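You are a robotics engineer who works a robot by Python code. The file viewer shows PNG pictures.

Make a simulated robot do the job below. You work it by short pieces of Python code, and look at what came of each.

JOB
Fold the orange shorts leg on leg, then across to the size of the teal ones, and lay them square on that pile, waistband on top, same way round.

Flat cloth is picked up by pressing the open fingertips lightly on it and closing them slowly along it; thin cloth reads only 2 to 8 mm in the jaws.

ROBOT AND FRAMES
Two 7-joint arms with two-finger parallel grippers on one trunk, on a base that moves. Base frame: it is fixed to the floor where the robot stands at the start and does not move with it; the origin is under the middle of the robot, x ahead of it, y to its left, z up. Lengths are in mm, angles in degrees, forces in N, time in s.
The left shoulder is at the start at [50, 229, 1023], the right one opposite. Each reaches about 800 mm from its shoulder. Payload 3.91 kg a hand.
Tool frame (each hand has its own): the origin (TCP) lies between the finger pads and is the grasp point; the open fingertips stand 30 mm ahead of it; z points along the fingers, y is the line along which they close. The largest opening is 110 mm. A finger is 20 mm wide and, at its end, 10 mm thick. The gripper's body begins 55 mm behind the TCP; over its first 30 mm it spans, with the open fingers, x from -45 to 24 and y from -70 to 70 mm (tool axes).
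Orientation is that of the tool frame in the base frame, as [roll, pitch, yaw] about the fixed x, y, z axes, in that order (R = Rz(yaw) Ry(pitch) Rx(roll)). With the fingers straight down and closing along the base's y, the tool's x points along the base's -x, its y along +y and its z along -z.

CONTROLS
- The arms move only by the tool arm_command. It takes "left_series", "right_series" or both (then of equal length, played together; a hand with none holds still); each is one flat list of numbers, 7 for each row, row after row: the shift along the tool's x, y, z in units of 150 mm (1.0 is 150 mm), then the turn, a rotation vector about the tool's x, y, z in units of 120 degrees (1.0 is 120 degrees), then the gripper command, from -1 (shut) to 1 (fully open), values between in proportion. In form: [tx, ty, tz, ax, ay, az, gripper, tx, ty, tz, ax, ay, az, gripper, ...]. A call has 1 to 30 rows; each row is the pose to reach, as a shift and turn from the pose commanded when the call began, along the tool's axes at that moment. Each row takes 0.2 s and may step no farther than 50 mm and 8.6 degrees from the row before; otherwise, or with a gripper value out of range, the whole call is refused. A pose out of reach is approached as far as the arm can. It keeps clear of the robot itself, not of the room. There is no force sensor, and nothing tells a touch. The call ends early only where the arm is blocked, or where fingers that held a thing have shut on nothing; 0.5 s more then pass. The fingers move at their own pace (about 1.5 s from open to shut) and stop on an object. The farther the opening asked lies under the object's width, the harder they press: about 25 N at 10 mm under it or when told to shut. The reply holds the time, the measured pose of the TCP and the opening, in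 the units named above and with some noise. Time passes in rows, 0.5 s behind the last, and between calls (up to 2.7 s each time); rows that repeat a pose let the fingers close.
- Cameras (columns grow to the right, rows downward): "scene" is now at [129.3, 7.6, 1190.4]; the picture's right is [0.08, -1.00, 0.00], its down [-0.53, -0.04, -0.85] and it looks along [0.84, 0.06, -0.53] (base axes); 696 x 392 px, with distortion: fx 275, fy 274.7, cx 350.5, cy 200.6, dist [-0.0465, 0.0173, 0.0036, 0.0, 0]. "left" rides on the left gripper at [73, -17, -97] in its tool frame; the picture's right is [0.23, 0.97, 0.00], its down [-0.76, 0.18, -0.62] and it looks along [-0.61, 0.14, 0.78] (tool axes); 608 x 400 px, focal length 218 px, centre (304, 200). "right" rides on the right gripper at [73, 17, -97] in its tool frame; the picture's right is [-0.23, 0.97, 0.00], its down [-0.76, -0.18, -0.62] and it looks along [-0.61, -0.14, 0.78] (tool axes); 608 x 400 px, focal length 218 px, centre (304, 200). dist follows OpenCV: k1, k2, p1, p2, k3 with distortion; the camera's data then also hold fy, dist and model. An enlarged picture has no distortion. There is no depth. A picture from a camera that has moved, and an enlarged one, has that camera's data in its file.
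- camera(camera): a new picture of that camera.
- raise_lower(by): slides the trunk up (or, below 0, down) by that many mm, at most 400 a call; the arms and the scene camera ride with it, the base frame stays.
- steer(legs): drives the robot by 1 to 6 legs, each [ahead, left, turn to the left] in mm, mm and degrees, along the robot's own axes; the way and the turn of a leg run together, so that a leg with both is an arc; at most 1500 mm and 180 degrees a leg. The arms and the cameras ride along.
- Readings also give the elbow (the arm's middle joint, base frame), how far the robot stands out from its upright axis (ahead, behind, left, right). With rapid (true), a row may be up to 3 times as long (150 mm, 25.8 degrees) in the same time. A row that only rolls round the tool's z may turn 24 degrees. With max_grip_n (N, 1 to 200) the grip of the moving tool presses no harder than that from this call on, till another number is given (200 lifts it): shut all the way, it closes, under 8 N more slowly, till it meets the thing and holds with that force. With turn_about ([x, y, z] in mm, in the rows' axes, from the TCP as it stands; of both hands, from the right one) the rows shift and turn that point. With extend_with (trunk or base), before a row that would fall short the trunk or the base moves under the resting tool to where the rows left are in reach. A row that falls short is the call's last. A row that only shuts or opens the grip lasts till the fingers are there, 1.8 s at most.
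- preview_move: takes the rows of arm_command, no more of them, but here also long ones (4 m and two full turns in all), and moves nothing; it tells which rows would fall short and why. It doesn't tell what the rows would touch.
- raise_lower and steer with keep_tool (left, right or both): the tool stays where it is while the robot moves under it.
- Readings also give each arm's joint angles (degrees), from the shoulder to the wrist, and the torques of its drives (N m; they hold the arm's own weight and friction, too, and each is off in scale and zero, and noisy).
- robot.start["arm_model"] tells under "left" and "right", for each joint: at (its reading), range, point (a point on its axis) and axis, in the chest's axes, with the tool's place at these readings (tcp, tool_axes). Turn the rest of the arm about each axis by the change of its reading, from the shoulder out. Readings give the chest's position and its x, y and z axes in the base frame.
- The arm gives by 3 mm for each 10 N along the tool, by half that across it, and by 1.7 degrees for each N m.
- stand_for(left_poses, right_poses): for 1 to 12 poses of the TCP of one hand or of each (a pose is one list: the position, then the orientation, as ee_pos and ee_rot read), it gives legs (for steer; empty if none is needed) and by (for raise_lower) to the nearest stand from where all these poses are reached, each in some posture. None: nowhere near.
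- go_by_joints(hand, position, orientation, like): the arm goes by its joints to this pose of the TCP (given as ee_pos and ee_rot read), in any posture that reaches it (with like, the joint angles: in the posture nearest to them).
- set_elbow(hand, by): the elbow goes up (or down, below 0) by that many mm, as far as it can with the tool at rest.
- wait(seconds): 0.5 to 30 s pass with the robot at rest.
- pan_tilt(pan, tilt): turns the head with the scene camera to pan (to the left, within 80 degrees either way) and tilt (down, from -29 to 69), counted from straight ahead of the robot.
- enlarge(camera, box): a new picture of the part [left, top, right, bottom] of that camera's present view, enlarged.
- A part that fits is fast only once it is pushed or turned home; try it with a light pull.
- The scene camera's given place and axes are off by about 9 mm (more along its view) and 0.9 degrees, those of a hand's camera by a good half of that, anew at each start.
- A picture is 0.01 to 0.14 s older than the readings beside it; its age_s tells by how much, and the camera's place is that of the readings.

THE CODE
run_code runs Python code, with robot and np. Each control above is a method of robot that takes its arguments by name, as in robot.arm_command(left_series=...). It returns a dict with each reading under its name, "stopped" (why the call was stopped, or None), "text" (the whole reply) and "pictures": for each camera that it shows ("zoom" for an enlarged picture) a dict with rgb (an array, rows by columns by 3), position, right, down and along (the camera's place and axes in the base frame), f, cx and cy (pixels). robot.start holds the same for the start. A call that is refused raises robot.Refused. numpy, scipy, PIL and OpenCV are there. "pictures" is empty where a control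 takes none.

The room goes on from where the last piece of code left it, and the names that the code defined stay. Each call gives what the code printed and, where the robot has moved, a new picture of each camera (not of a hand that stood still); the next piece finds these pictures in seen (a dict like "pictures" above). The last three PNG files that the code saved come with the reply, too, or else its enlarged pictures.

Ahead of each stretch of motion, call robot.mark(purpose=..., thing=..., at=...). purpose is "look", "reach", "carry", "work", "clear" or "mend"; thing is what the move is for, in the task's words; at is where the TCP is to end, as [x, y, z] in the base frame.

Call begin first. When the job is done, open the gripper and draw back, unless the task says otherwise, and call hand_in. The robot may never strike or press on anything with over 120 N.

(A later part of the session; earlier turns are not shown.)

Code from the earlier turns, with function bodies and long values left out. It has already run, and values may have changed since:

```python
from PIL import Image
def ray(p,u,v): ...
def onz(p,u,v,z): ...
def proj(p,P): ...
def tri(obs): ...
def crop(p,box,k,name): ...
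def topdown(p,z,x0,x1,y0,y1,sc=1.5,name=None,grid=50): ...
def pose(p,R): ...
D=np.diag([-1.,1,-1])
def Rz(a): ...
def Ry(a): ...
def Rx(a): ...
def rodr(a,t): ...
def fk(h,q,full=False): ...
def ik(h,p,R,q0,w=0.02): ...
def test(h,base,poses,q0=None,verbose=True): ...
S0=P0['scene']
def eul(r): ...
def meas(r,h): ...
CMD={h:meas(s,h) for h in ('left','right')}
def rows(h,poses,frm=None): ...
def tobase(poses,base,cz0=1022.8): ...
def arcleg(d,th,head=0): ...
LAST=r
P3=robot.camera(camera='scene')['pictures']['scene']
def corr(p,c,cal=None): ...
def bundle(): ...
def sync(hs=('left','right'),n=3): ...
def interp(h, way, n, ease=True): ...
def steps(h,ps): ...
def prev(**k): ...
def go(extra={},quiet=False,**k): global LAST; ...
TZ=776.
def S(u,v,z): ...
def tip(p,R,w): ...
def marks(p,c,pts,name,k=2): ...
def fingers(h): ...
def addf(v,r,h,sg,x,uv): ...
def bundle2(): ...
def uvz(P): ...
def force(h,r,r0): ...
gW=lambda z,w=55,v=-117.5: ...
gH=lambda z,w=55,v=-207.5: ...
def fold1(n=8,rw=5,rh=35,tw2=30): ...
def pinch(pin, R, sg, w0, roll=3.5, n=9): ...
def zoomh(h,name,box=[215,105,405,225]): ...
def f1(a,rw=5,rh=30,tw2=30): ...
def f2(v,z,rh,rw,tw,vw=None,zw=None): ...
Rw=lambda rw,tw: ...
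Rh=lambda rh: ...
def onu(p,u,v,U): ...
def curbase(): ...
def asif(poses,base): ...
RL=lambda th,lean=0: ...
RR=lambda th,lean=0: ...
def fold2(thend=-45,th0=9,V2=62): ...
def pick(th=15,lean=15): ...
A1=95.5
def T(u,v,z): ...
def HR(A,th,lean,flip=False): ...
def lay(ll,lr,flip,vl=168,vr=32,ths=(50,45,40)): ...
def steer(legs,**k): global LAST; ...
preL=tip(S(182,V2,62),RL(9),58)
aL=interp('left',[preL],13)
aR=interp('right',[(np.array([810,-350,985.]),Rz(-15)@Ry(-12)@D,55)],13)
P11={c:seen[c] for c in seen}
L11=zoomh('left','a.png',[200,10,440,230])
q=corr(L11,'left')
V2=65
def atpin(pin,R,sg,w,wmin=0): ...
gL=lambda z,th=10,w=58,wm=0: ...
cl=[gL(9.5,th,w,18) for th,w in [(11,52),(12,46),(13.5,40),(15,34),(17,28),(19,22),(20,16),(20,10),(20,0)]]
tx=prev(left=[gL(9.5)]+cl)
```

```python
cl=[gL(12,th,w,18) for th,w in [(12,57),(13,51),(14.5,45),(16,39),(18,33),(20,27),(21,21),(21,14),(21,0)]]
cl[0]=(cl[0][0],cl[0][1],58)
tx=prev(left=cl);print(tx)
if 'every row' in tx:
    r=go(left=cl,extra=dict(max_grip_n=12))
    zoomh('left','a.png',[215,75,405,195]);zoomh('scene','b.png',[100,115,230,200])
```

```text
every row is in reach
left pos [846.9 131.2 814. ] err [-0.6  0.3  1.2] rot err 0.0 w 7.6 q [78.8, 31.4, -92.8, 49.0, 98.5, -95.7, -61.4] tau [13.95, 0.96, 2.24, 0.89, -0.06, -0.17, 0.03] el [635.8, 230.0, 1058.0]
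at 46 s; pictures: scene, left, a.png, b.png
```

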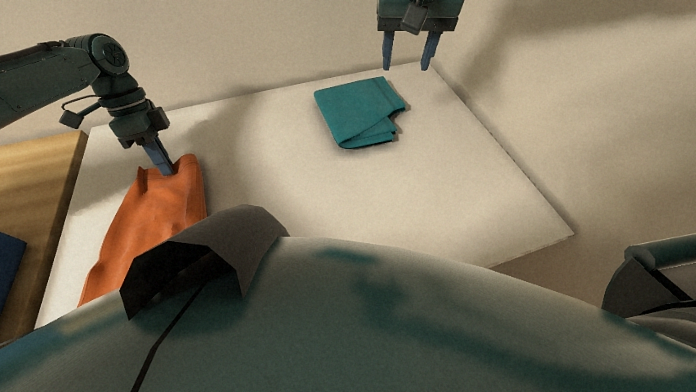

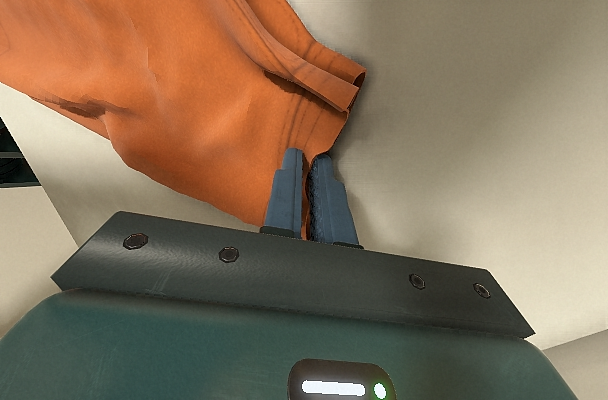

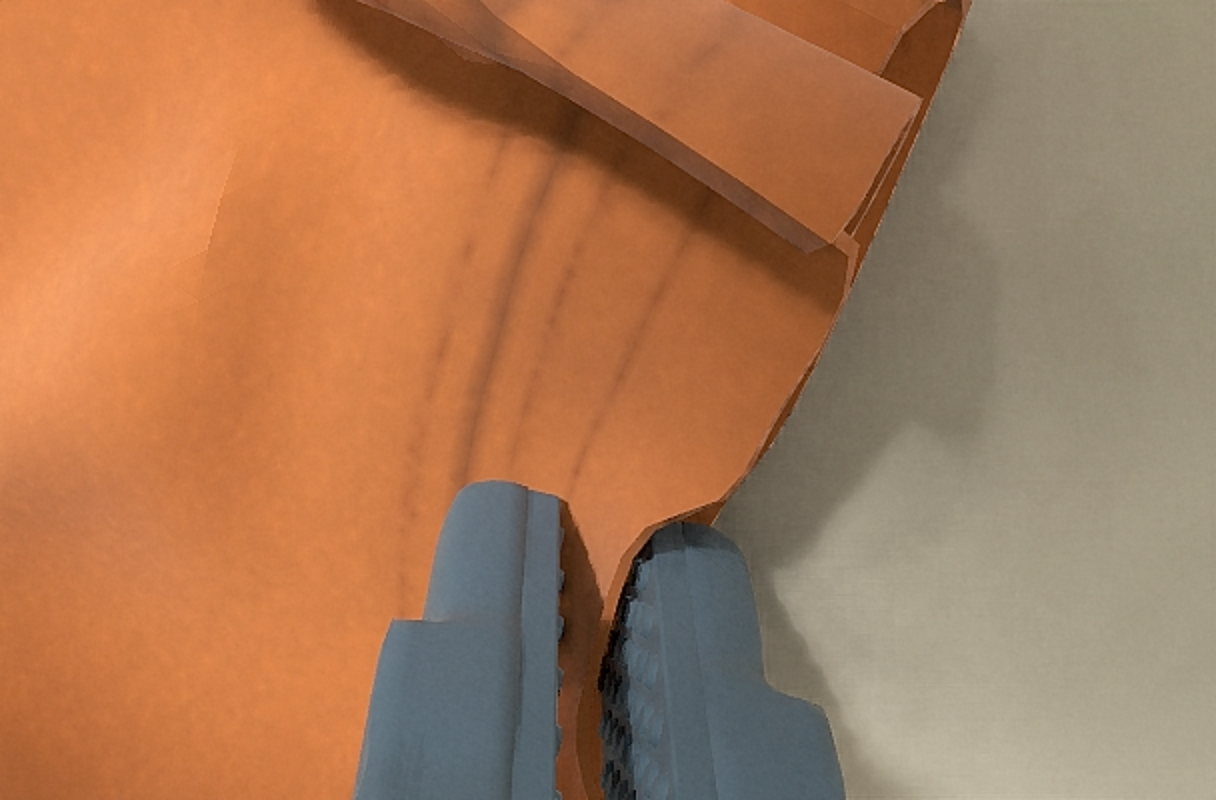

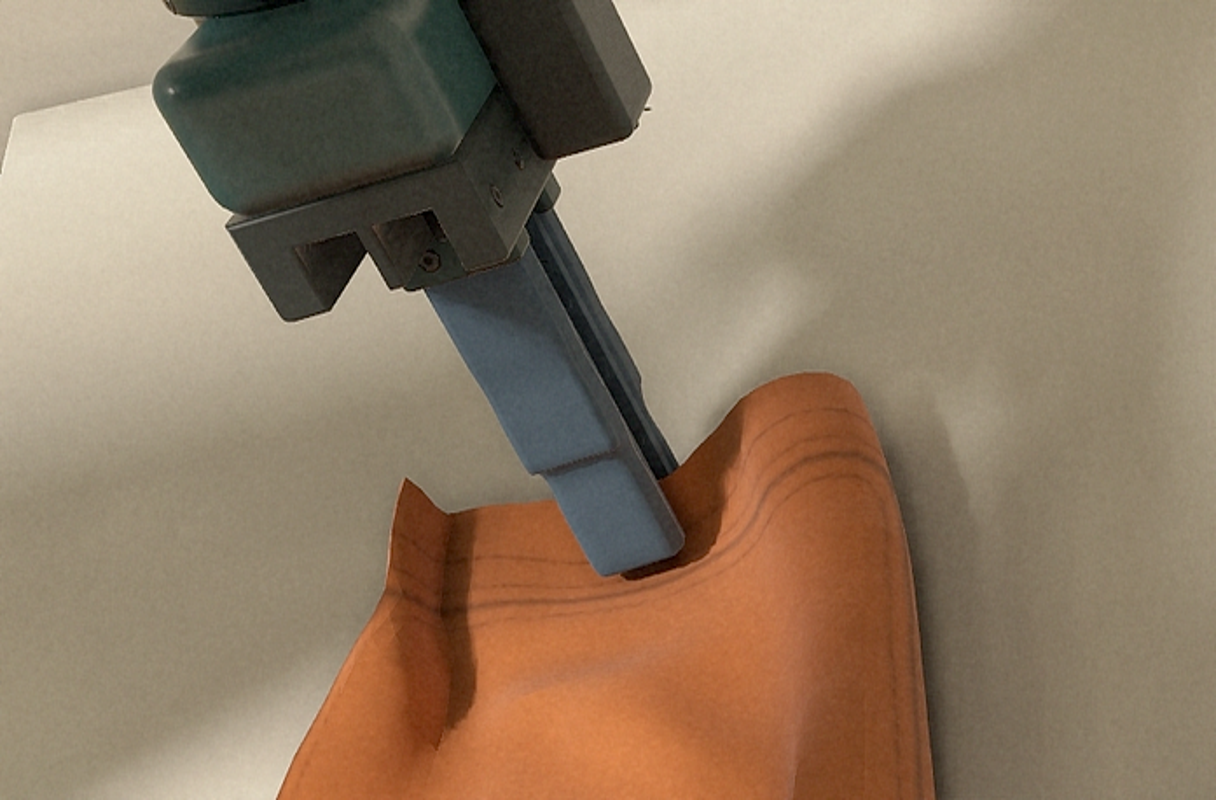

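```python
print(uvz(CMD['left'][0]+30*CMD['left'][1][:,2]))
robot.mark(purpose='work',thing='orange shorts, fold across',at=list(map(float,tip(S(-165,V2,25),RL(-40),0)[0])))
up=interp('left',[tip(S(165,V2,30),RL(17),0),tip(S(160,V2,60),RL(10),0)],6)
r=go(left=up)
zoomh('left','a.png',[200,40,420,200]);zoomh('scene','b.png',[70,90,260,300])
```

```text
[165.4  65.    8.8]
left pos [836.5 128.8 865.8] err [-0.1 -0.7  0.3] rot err 0.3 w 4.0 q [84.7, 42.4, -92.7, 72.2, 94.7, -90.5, -48.9] tau [14.47, 0.48, 4.38, 0.71, 0.06, -0.2, 0.0] el [611.0, 282.1, 1090.9]
at 48 s; pictures: scene, left, a.png, b.png
```

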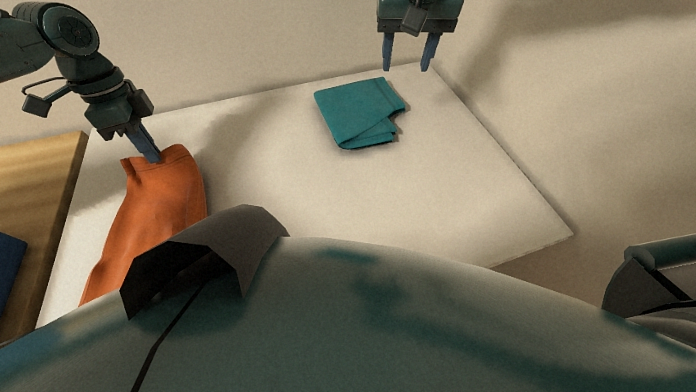

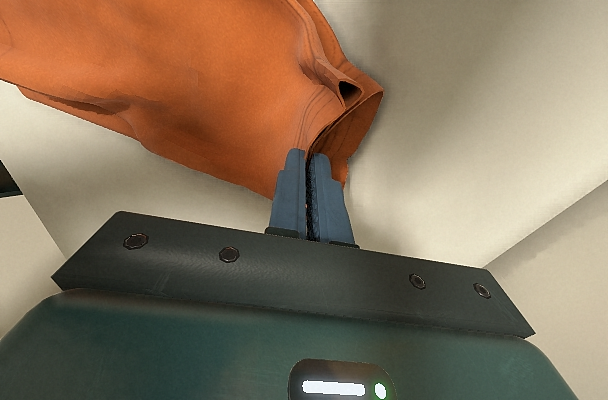

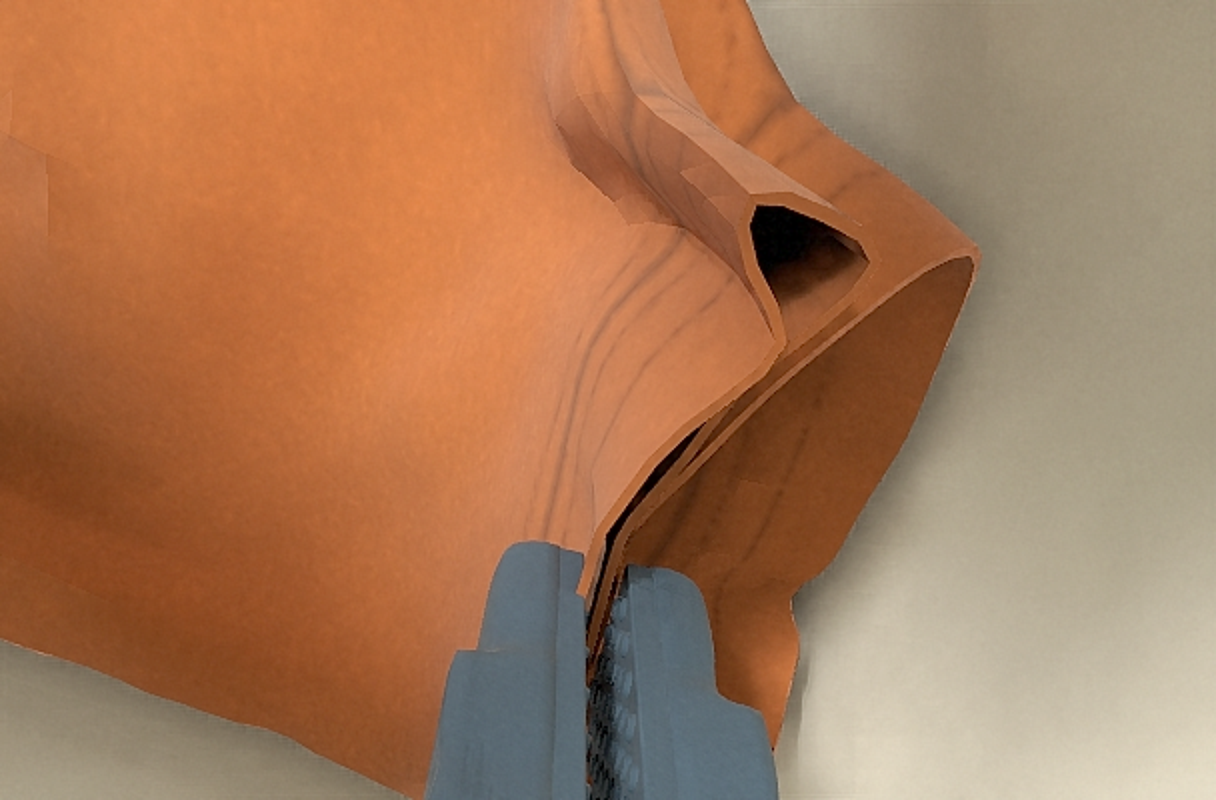

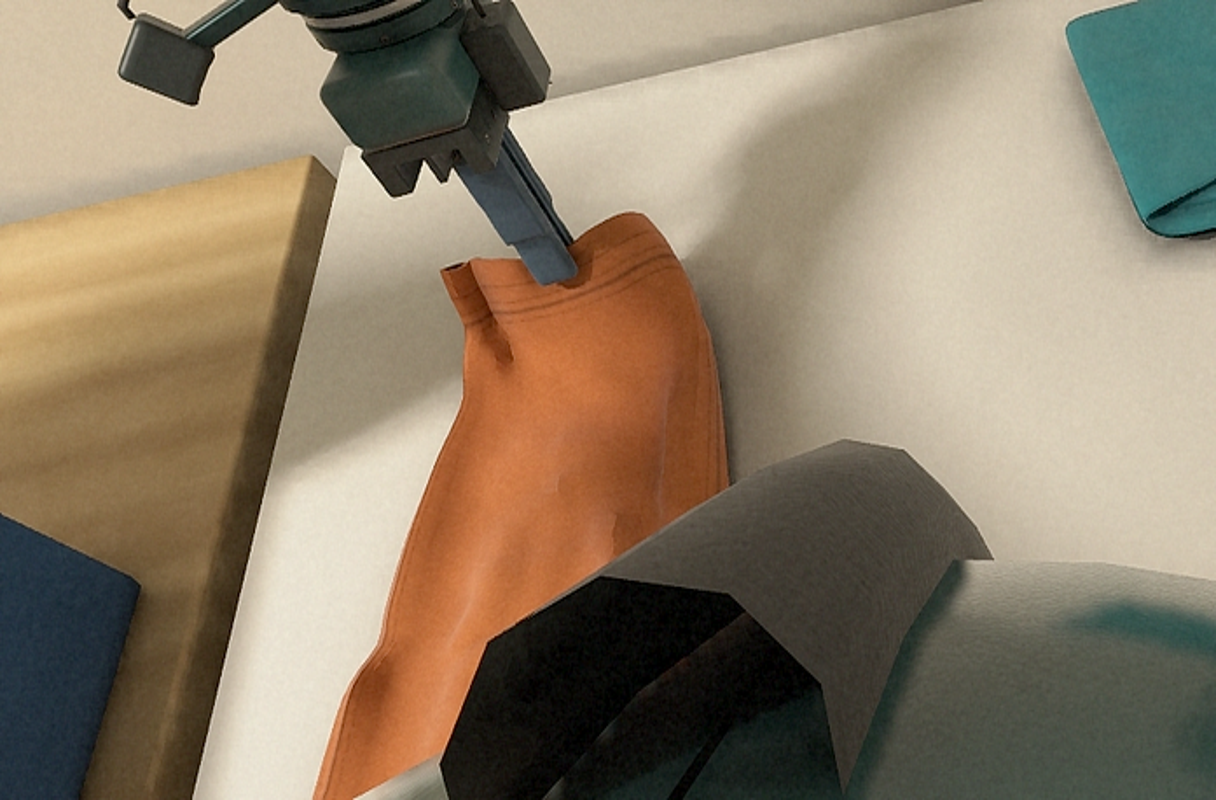

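```python
ph1=[tip(S(135,V2,108),RL(3),0),tip(S(85,V2,152),RL(-5),0),tip(S(15,V2,175),RL(-13),0)]
ph2=[tip(S(-55,V2,168),RL(-22),0),tip(S(-115,V2,132),RL(-31),0),tip(S(-160,V2,78),RL(-39),0),tip(S(-180,V2,26),RL(-45),0),tip(S(-205,V2,40),RL(-45),25),tip(S(-200,V2,110),RL(-30),40)]
a=interp('left',ph1,9)
t1=prev(left=a);print(t1)
for B in [(130,60,8,1113.2),(115,60,8,1113.2),(130,20,8,1113.2)]:
    print(B,prev(left=asif(ph1[-1:]+ph2,B))[:300])
if 'every row' in t1:
    r=go(left=a,extra=dict(max_grip_n=20))
    zoomh('left','a.png',[150,20,450,220]);zoomh('scene','b.png',[30,90,260,330])
```

```text
every row is in reach
(130, 60, 8, 1113.2) every row is in reach
(115, 60, 8, 1113.2) every row is in reach
(130, 20, 8, 1113.2) every row is in reach
left pos [681.1 109.  979.7] err [ 0.2 -0.5 -0.5] rot err 0.4 w 3.6 q [97.9, 67.5, -87.1, 131.6, 86.7, -92.5, -14.9] tau [8.27, -0.96, 3.75, -0.12, -0.24, -0.06, -0.04] el [512.0, 373.2, 1133.2]
at 50 s; pictures: scene, left, a.png, b.png
```

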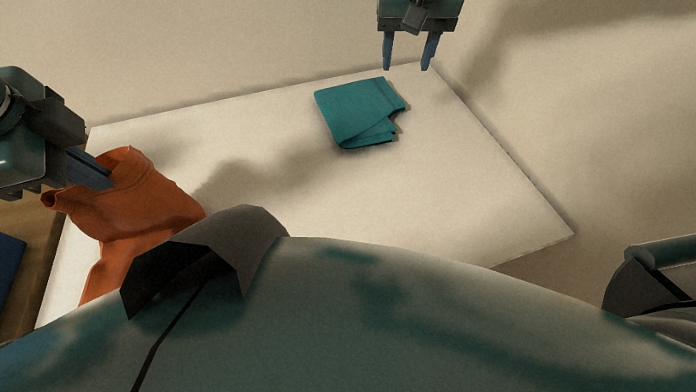

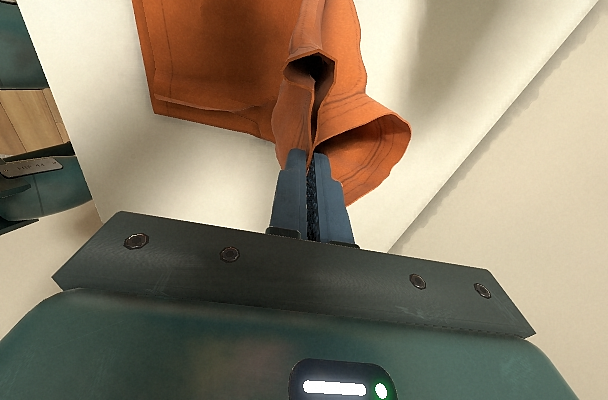

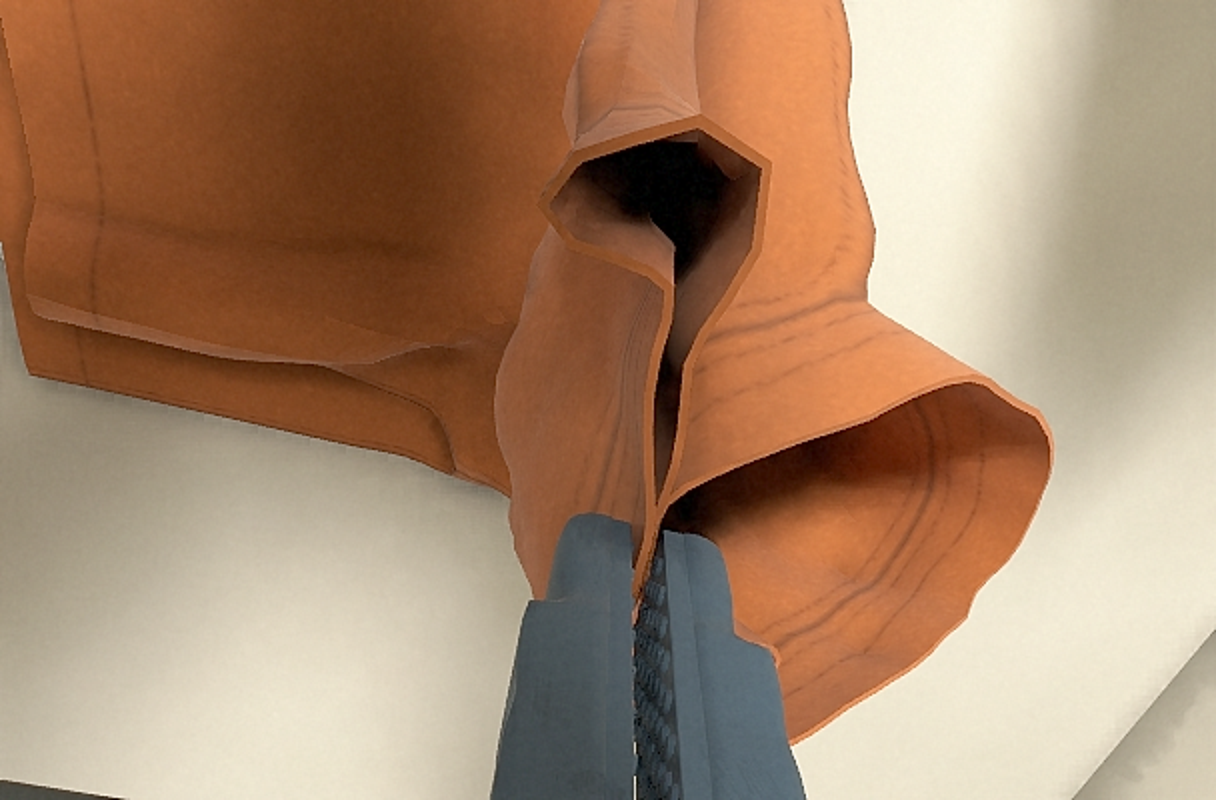

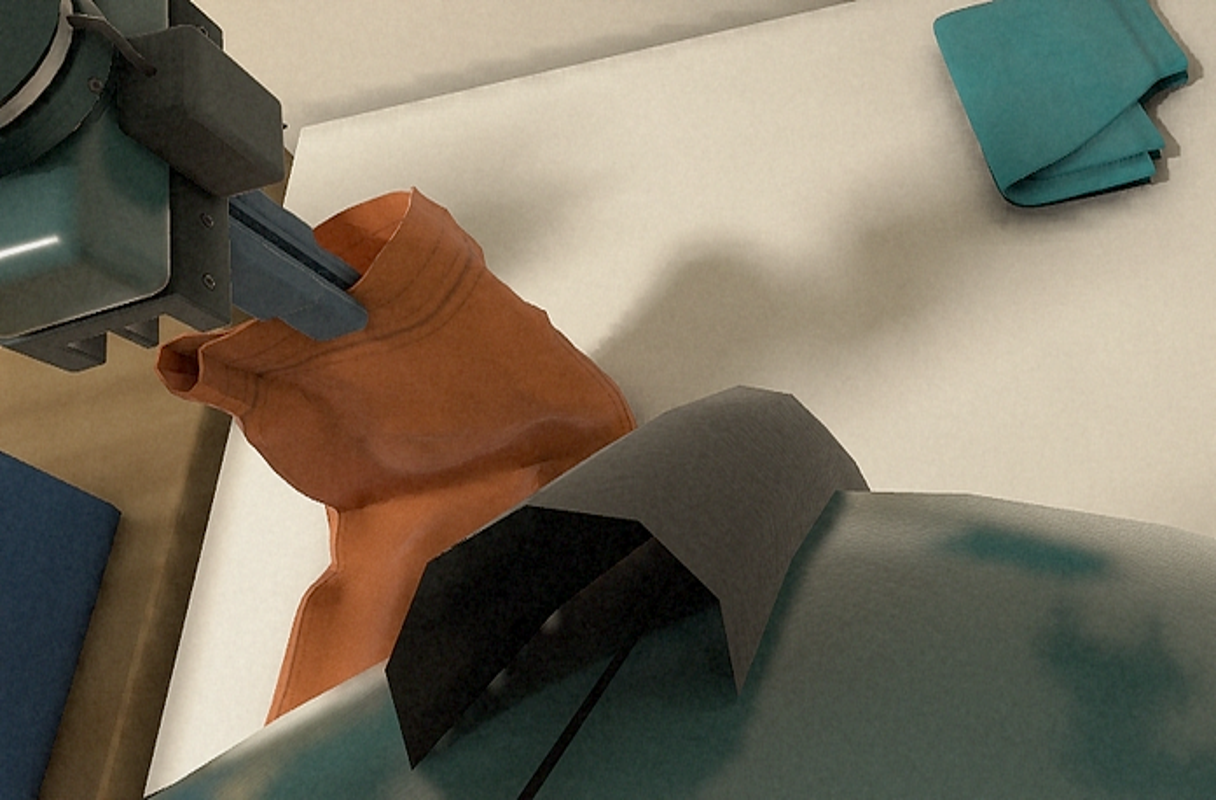

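```python
c=curbase();leg=arcleg([128-c[0],38-c[1]],8-c[2],c[2]);print(leg)
r=steer([leg],keep_tool='left')
a=interp('left',[tip(S(-55,V2,168),RL(-22),0),tip(S(-115,V2,134),RL(-31),0),tip(S(-150,V2,95),RL(-37),0)],9)
t1=prev(left=a+ph2[3:]);print(t1)
if 'every row' in t1 and not r['stopped']:
    r=go(left=a)
    zoomh('left','a.png',[200,20,500,220])
```

```text
[-158.75080597287308, 164.8187705272808, 11.864765896473912]
base (120.1, 38.6, np.float64(8.094448482272004), 1112.9) L [673.2, 110.7, 979.9] R [674.3, -78.8, 984.7] elbows [439.9, 336.0, 1142.0] [464.1, -322.0, 1201.9]
every row is in reach
left pos [505.6  86.7 895.5] err [-0.4 -0.4  0.5] rot err 0.2 w 3.6 q [90.9, 12.4, -103.5, 122.0, 49.2, -92.0, 22.4] tau [11.54, 0.12, 4.05, 1.24, -0.61, -0.29, -0.05] el [433.9, 362.8, 1110.9]
at 58 s; pictures: scene, right, left, a.png
```

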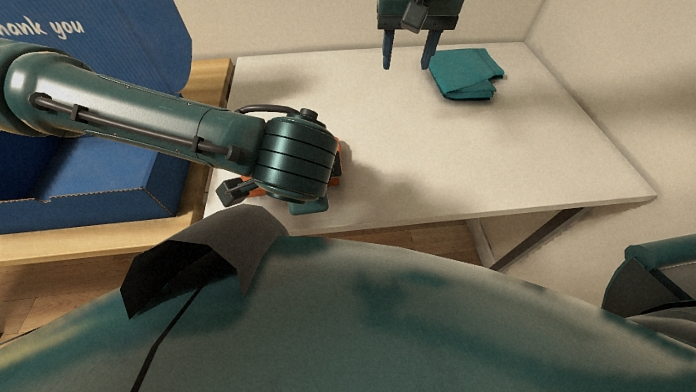

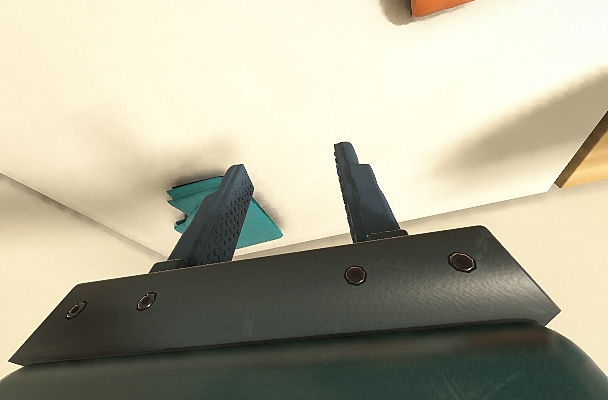

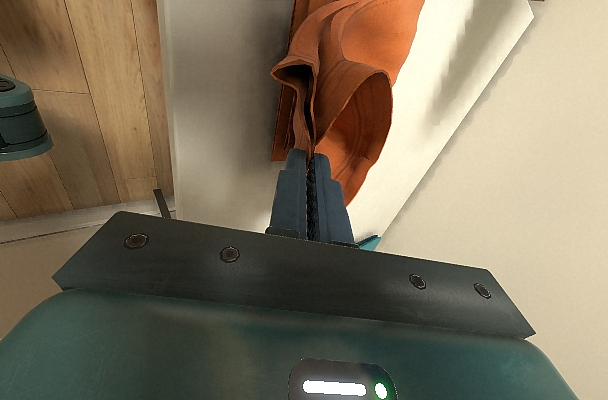

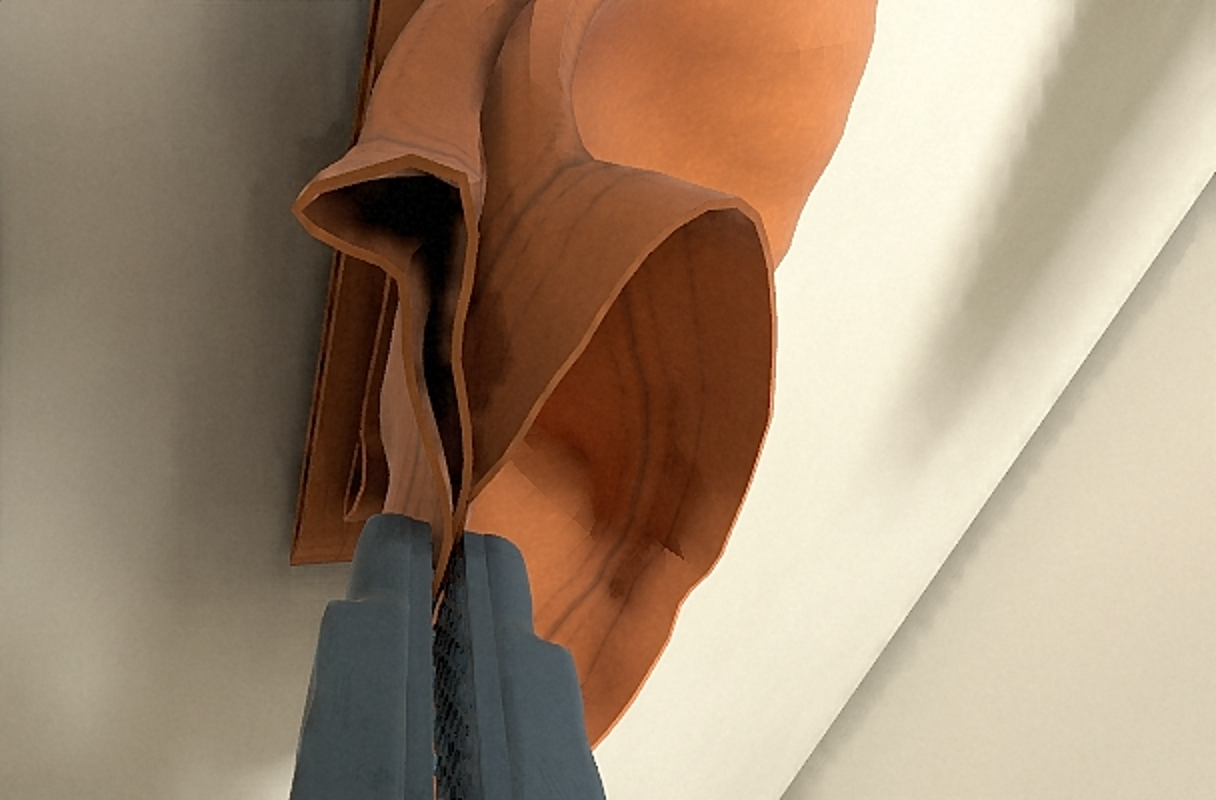

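```python
P12={c:seen[c] for c in seen}
q=corr(P12['left'],'left')
for z in (779,784): print('hem inner',uvz(onz(q,272,161,z)),'hem',uvz(onz(q,296,0,z)))
q=corr(P12['right'],'right')
for z in (785,795,805): print('nose corner',uvz(onz(q,413,17,z)),uvz(onz(q,472,1,z)))
zoomh('scene','a.png',[230,110,380,210]);zoomh('right','b.png',[370,0,500,85])
print('base front',[onz(corr(P12['left'],'left'),52,140,z) for z in (100,200,300)])
```

```text
hem inner [-112.7   10.4    3. ] hem [-114.5  148.2    3. ]
hem inner [-116.2   13.7    8. ] hem [-117.9  147.8    8. ]
nose corner [-5.7  6.3  9. ] [ 4.5 59.   9. ]
nose corner [-9.1  3.1 19. ] [ 0.7 53.8 19. ]
nose corner [-12.5  -0.2  29. ] [-3.1 48.6 29. ]
base front [array([ 323. , -274.6,  100. ]), array([ 335.1, -226.1,  200. ]), array([ 347.2, -177.5,  300. ])]
at 59 s; pictures: a.png, b.png
```

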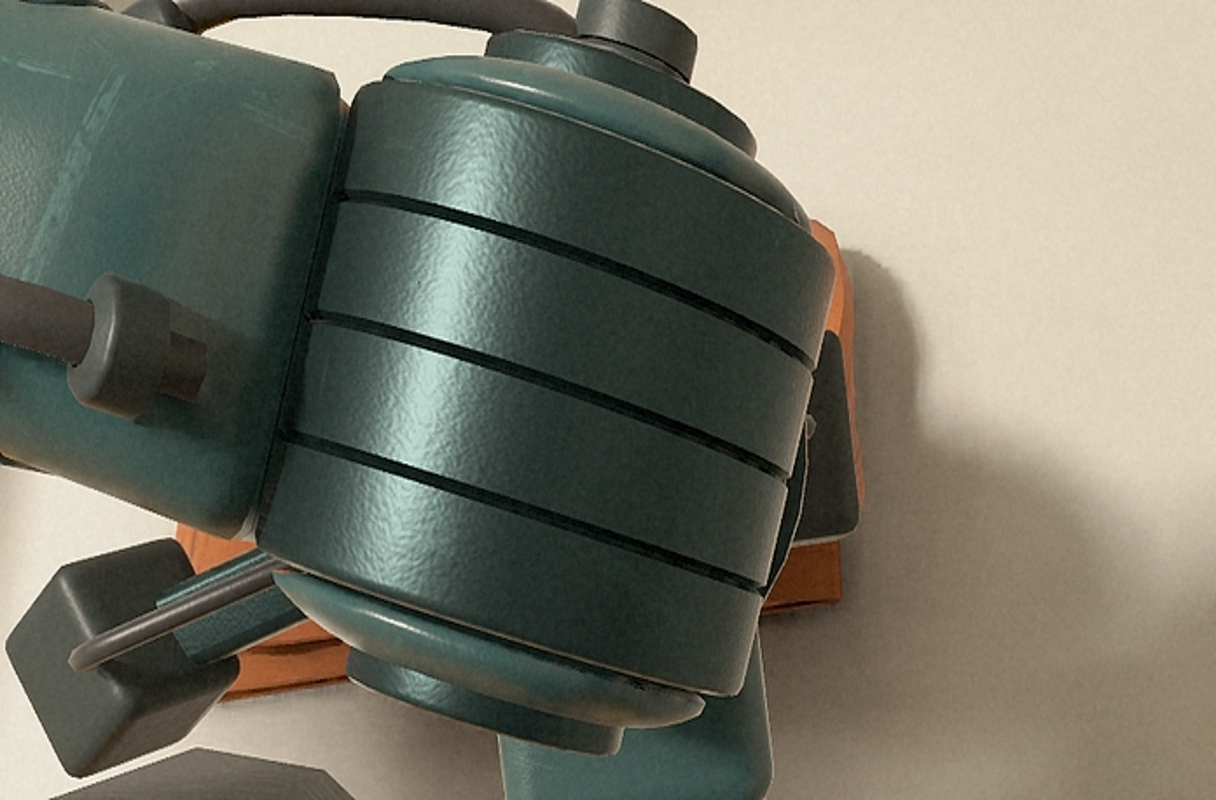

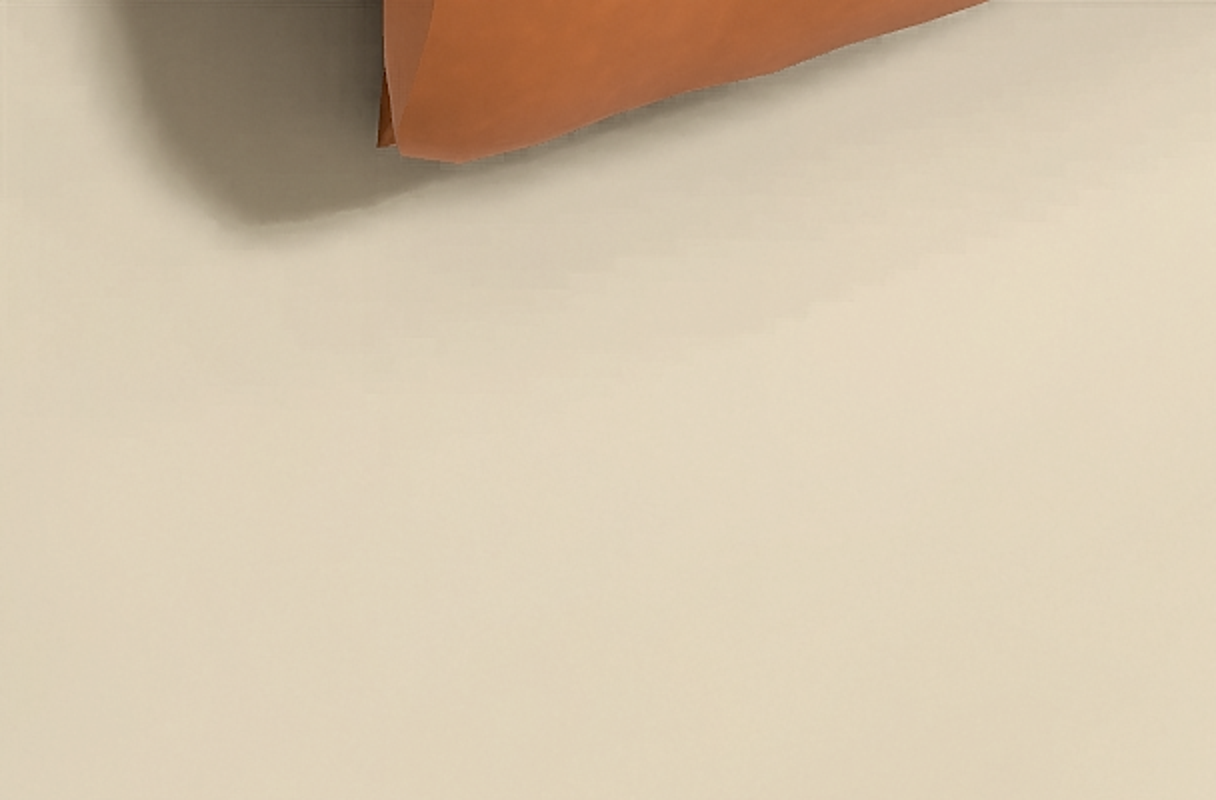

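```python
a=interp('left',[tip(S(-170,V2,58),RL(-43),0),tip(S(-181,V2,24),RL(-48),0)],6)
b=[tip(S(-181,V2,25),RL(-48),12),tip(S(-183,V2,26),RL(-48),18),tip(S(-195,V2,28),RL(-48),18),tip(S(-210,V2,34),RL(-46),20),tip(S(-220,V2,50),RL(-42),24)]
b+=[tip(S(-218,V2+8,80),RL(-35),32),tip(S(-205,V2+22,115),RL(-28),40),tip(S(-182,V2+45,145),RL(-21),48),tip(S(-155,V2+70,165),RL(-14),56),tip(S(-130,V2+90,172),RL(-8),60)]
t1=prev(left=a+b);print(t1)
if 'every row' in t1:
    r=go(left=a)
    p=robot.camera(camera='left')['pictures']['left'];Image.fromarray(p['rgb']).save('c.png')
    robot.mark(purpose='clear',thing='orange shorts, waistband',at=list(map(float,b[-1][0])))
    r=go(left=b)
    zoomh('left','a.png',[180,20,480,220]);zoomh('scene','b.png',[220,115,370,215])
```

```text
every row is in reach
left pos [470.6  82.8 820.8] err [-0.5  0.2  0.7] rot err 0.3 w 3.6 q [81.4, 4.8, -119.6, 122.7, 26.2, -99.1, 37.4] tau [10.05, 0.09, 3.63, 2.58, -0.62, -0.55, -0.06] el [438.0, 324.0, 1057.0]
left pos [528.  181.  978.4] err [-0.2  0.3  0.7] rot err 0.2 w 59.7 q [92.8, 31.3, -83.0, 110.4, 87.5, -95.3, -12.2] tau [12.38, -0.06, 4.25, 0.72, -0.31, -0.12, 0.04] el [388.9, 454.0, 1128.2]
at 63 s; pictures: scene, left, c.png, a.png, b.png
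```

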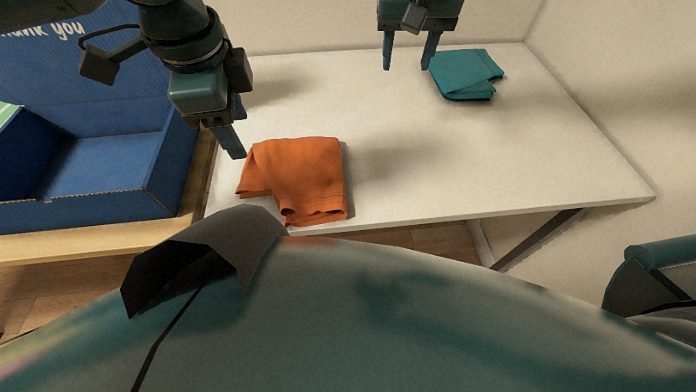

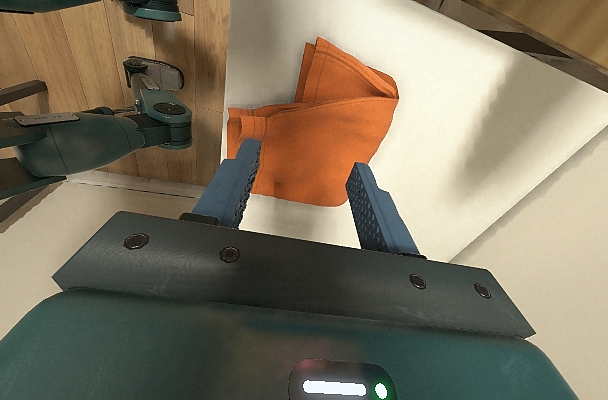

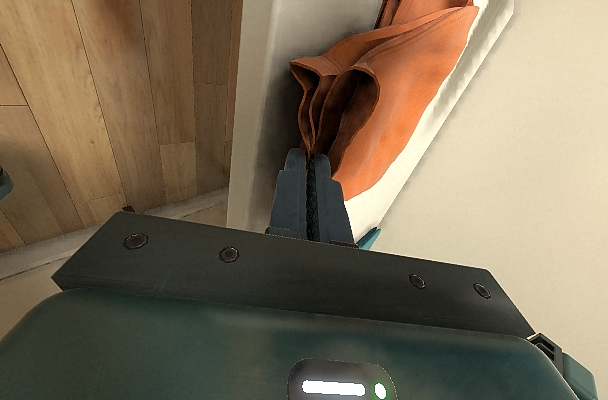

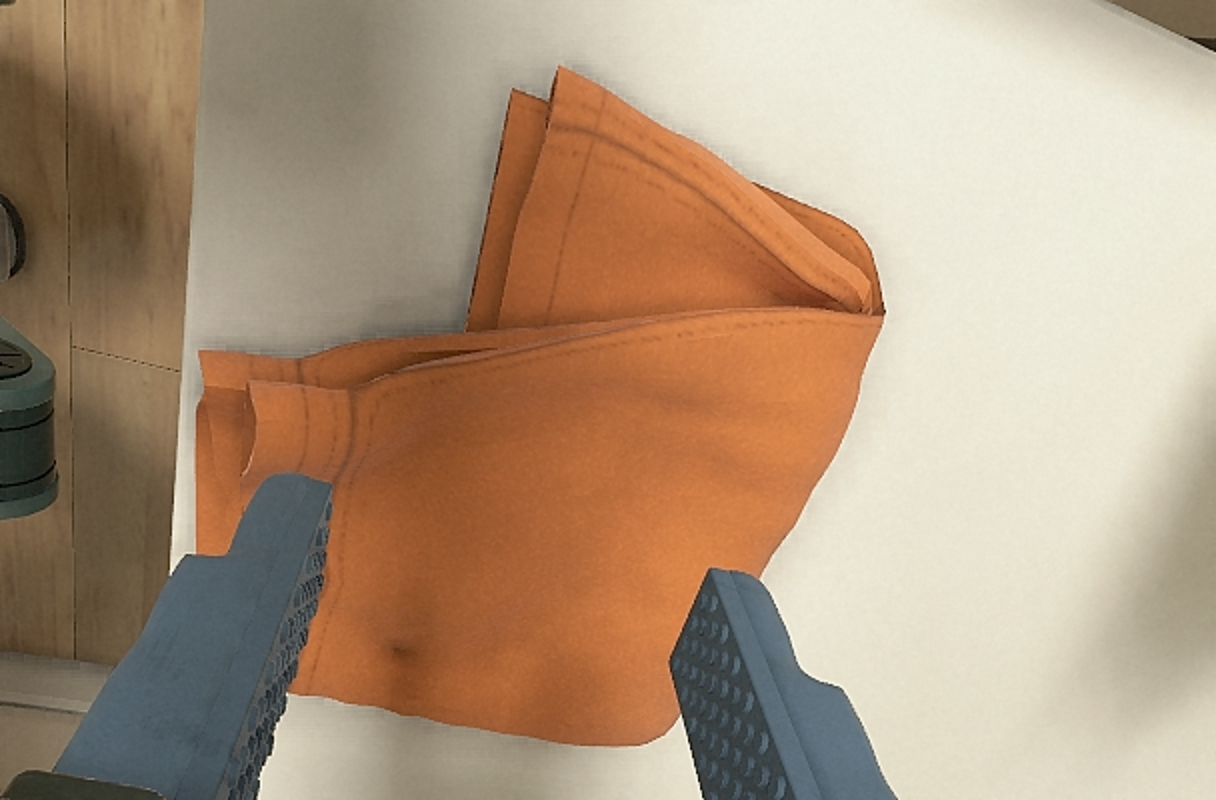

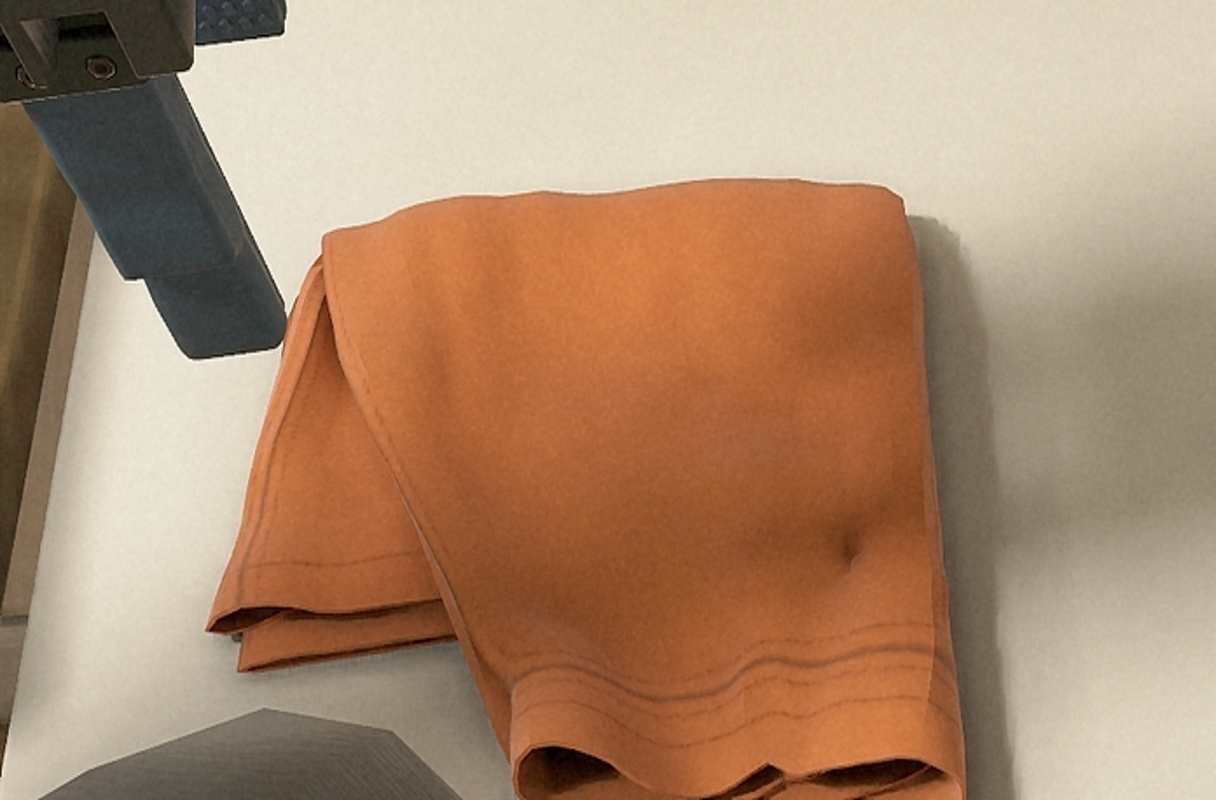

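```python
P13={c:seen[c] for c in seen}
S13=robot.enlarge(camera='scene',box=[210,120,380,235])['pictures']['zoom']
L13=robot.enlarge(camera='left',box=[200,20,480,220])['pictures']['zoom']
q=corr(P13['scene'],'scene')
print('table corners now',onz(q,238,58,774.5),onz(q,525,42,774.5),onz(q,656,198,774.5))
q=corr(P13['left'],'left');print('left cam far-left corner',onz(q,607,92,774.5))
a=topdown(corr(S13,'scene'),797,440,730,0,290,2.5,None,grid=25);b=topdown(corr(L13,'left'),795,440,730,0,290,2.5,None,grid=25)
Image.fromarray(np.hstack([a,b])).save('a.png')
Image.fromarray(S13['rgb']).resize((1392,780),Image.BICUBIC).save('b.png');Image.fromarray(L13['rgb']).resize((1216,800),Image.BICUBIC).save('c.png')
```

```text
table corners now [1045.4  335.5  774.5] [1108.5 -572.   774.5] [ 503.  -599.1  774.5]
left cam far-left corner [992.2 340.4 774.5]
at 63 s; pictures: a.png, b.png, c.png
```

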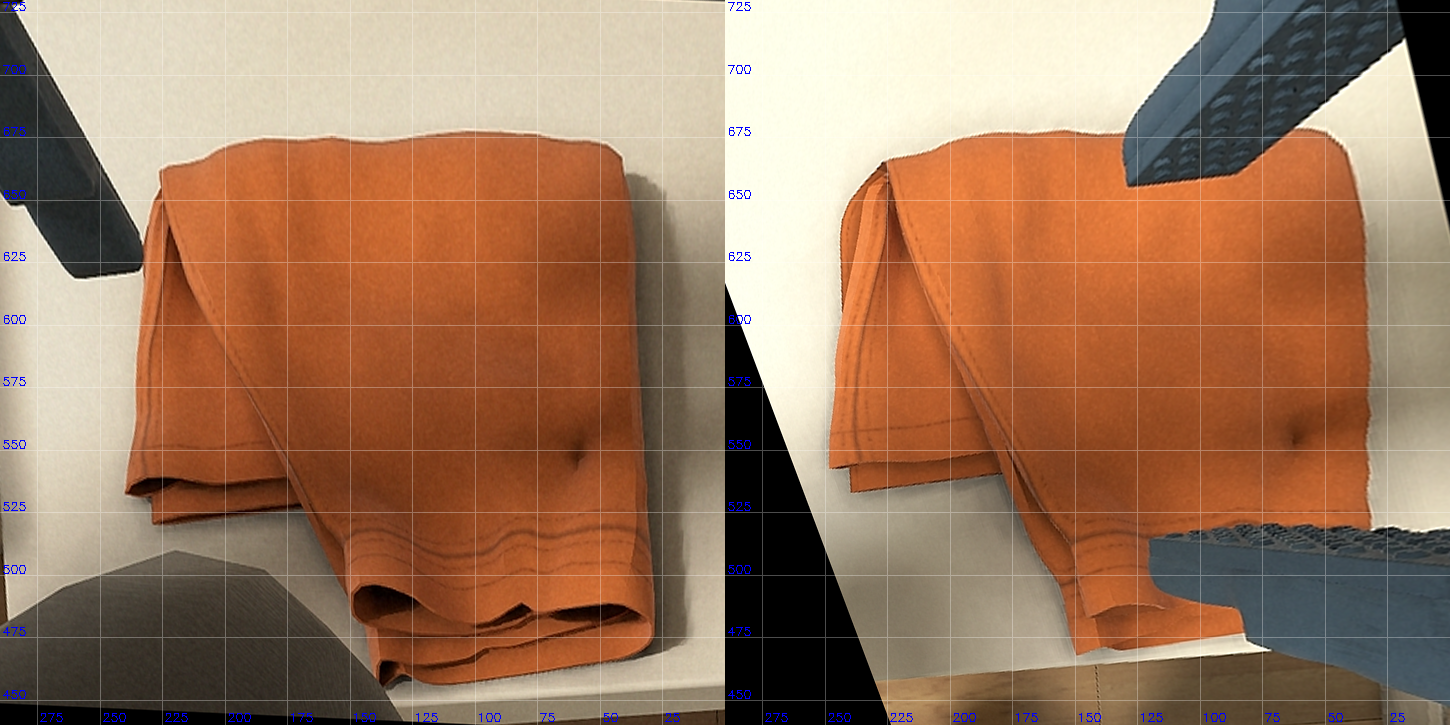

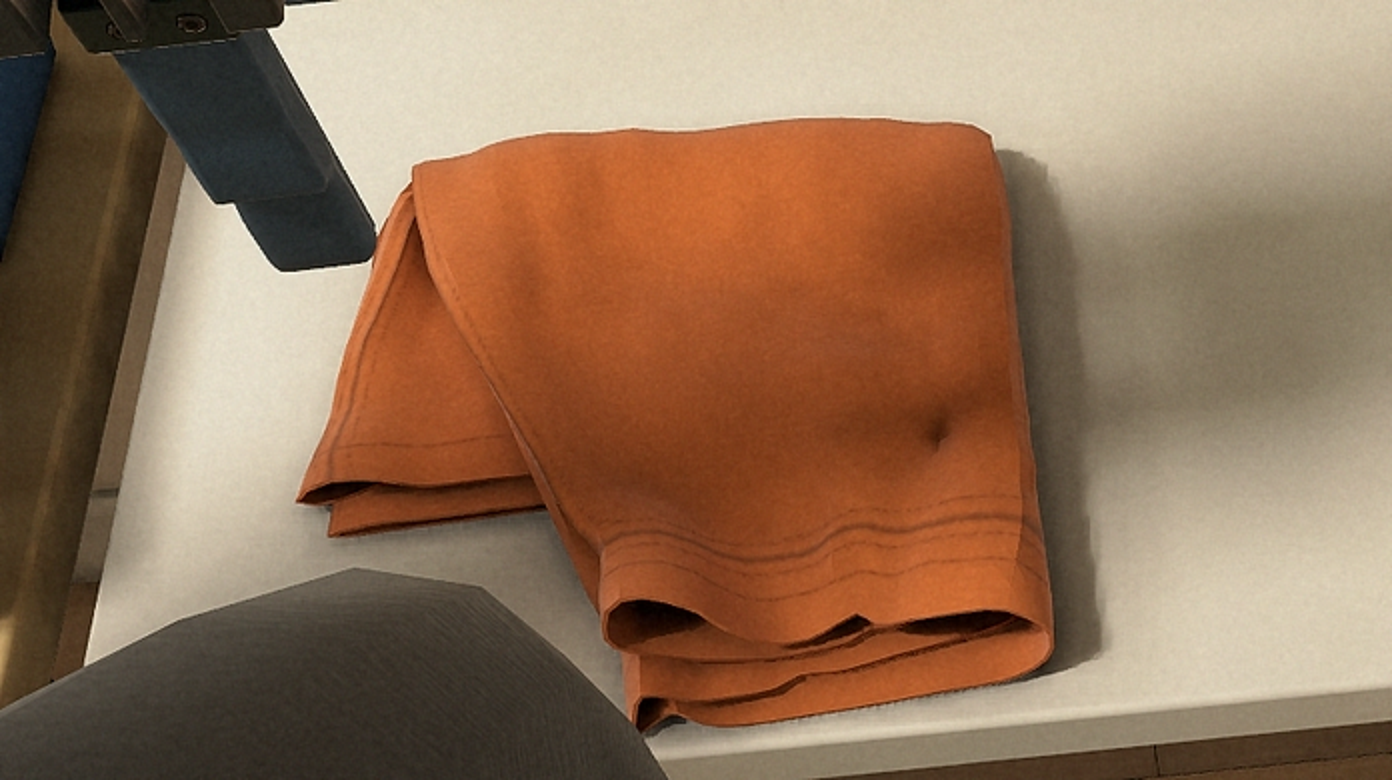

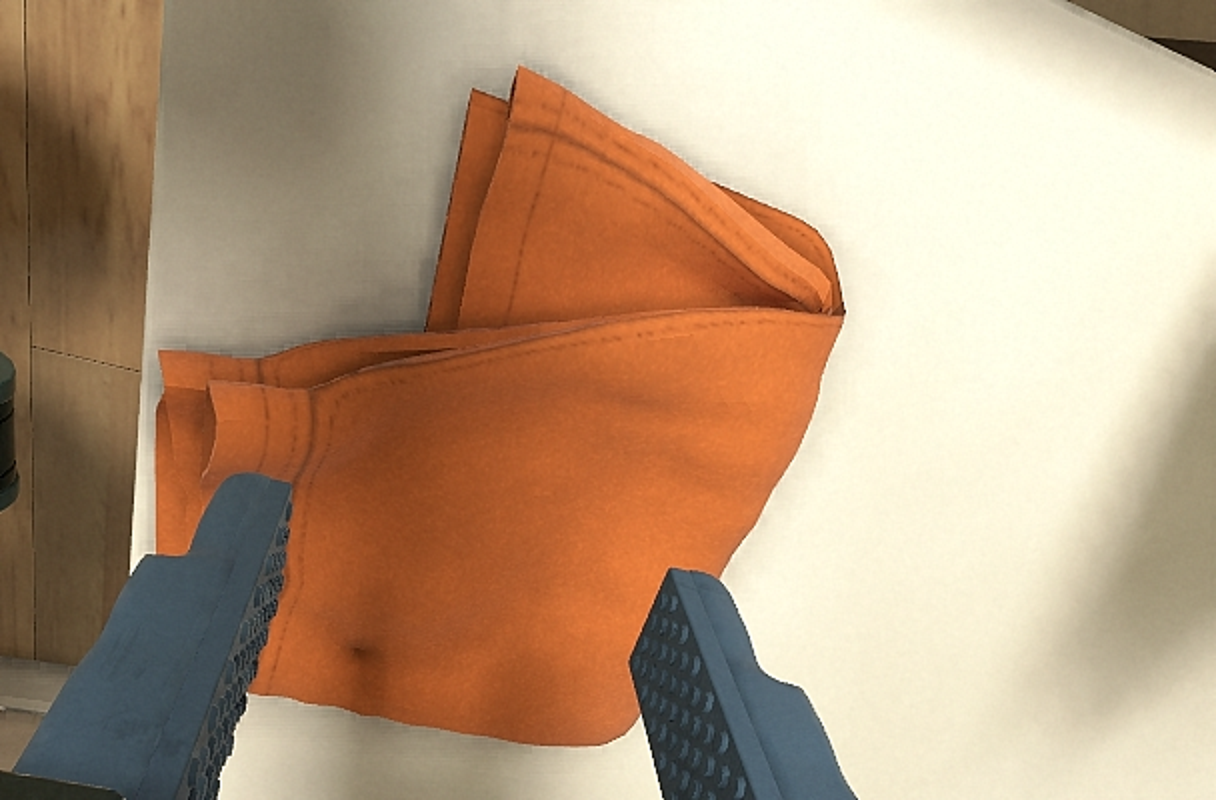

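```python
print('flap top',tri([(corr(P3,'scene'),138,78),(corr(P13['scene'],'scene'),191,39),(corr(S0,'scene'),244,90)]))
print('box far right top',tri([(corr(P3,'scene'),138,125),(corr(S0,'scene'),231,173)]))
A2=2.5;O2=np.array([677,39,0.])
def K(u,v,z): return O2+Rz(A2)@np.array([u,v,0.])+[0,0,TZ+z]
VL,VR=160,24
def pair(mid,A,th,ll,lr,w=0,sp=None):
    d=Rz(A)@np.array([0,(VL-VR if sp is None else sp)/2,0]);return tip(np.array(mid)+d,HR(A,th,ll),w),tip(np.array(mid)-d,HR(A,th,lr),w)
VM=(VL+VR)/2
def carry(ll0,lr0,ll,lr,ths=(48,45,42)):
    P=[pair(K(-18,VM,90),A2,22,ll0,lr0,56),pair(K(-18,VM,17),A2,22,ll0,lr0,56),pair(K(-34,VM,25),A2,15,ll0,lr0),pair(K(-60,VM,130),A2,12,ll0,lr0),pair(K(-60,VM-30,215),A2+5,14,ll0,lr0),
       pair([730,-60,TZ+230],35,25,(2*ll0+ll)/3,(2*lr0+lr)/3),pair([830,-230,TZ+230],68,38,(ll0+2*ll)/3,(lr0+2*lr)/3),
       pair(T(-170,VM,220),A1,ths[0],ll,lr),pair(T(-170,VM,185),A1,ths[0],ll,lr),pair(T(-100,VM,115),A1,ths[1],ll,lr),pair(T(-28,VM,48),A1,ths[2],ll,lr),pair(T(5,VM,85),A1,ths[2]-10,ll,lr,40)]
    return [p[0] for p in P],[p[1] for p in P]
for base in [(315,-180,15,1113),(315,-180,15,1073),(315,-200,14,1073),(315,-180,20,1073)]:
  for lean in [(10,-3,22,6),(10,-3,15,2)]:
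    Ls,Rs_=carry(*lean)
    t=prev(left=asif(Ls,base),right=asif(Rs_,base))
    import re
    print(base,lean,[l[:135] for l in t.split('\n')])
```

```text
flap top (array([ 653.6,  231.7, 1052.9]), [array([-39.4,  -8.7]), array([  2. , -21.7]), array([13. , 22.6])])
box far right top (array([740.3, 363.8, 875.4]), [array([-0.8, -0.6]), array([0.4, 0.5])])
(315, -180, 15, 1113) (10, -3, 22, 6) ['every row is in reach']
(315, -180, 15, 1113) (10, -3, 15, 2) ['right hand would fall short: row 11, 12 (row 11: the arm is stretched; short by 31.0 mm and 1.0 degrees; the last pose is in reach with']
(315, -180, 15, 1073) (10, -3, 22, 6) ['every row is in reach']
(315, -180, 15, 1073) (10, -3, 15, 2) ['right hand would fall short: row 11 (row 11: joint 4 at its end (1 is at the shoulder); short by 13.0 mm and 0.0 degrees; another postu']
(315, -200, 14, 1073) (10, -3, 22, 6) ['right hand would fall short: row 11 (row 11: the arm is stretched; short by 12.0 mm and 0.0 degrees; another posture of the arm reaches']
(315, -200, 14, 1073) (10, -3, 15, 2) ['left hand would fall short: row 12 (row 12: the arm would meet the other arm; short by 6.0 mm and 1.0 degrees; another posture of the a', 'right hand would fall short: row 7, 11, 12 (row 7: joint 3, 6 at its end (1 is at the shoulder); short by 59.0 mm and 12.0 degrees; no ']
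(315, -180, 20, 1073) (10, -3, 22, 6) ['left hand would fall short: row 8, 9 (row 8: joint 2 at its end (1 is at the shoulder); short by 16.0 mm and 2.0 degrees; another postu']
(315, -180, 20, 1073) (10, -3, 15, 2) ['left hand would fall short: row 8, 9 (row 8: joint 2 at its end (1 is at the shoulder); short by 27.0 mm and 4.0 degrees; the last pose', 'right hand would fall short: row 9 (row 9: the arm would meet the other arm; short by 10.0 mm and 0.0 degrees; another posture of the a']
at 63 s; pictures: scene
```

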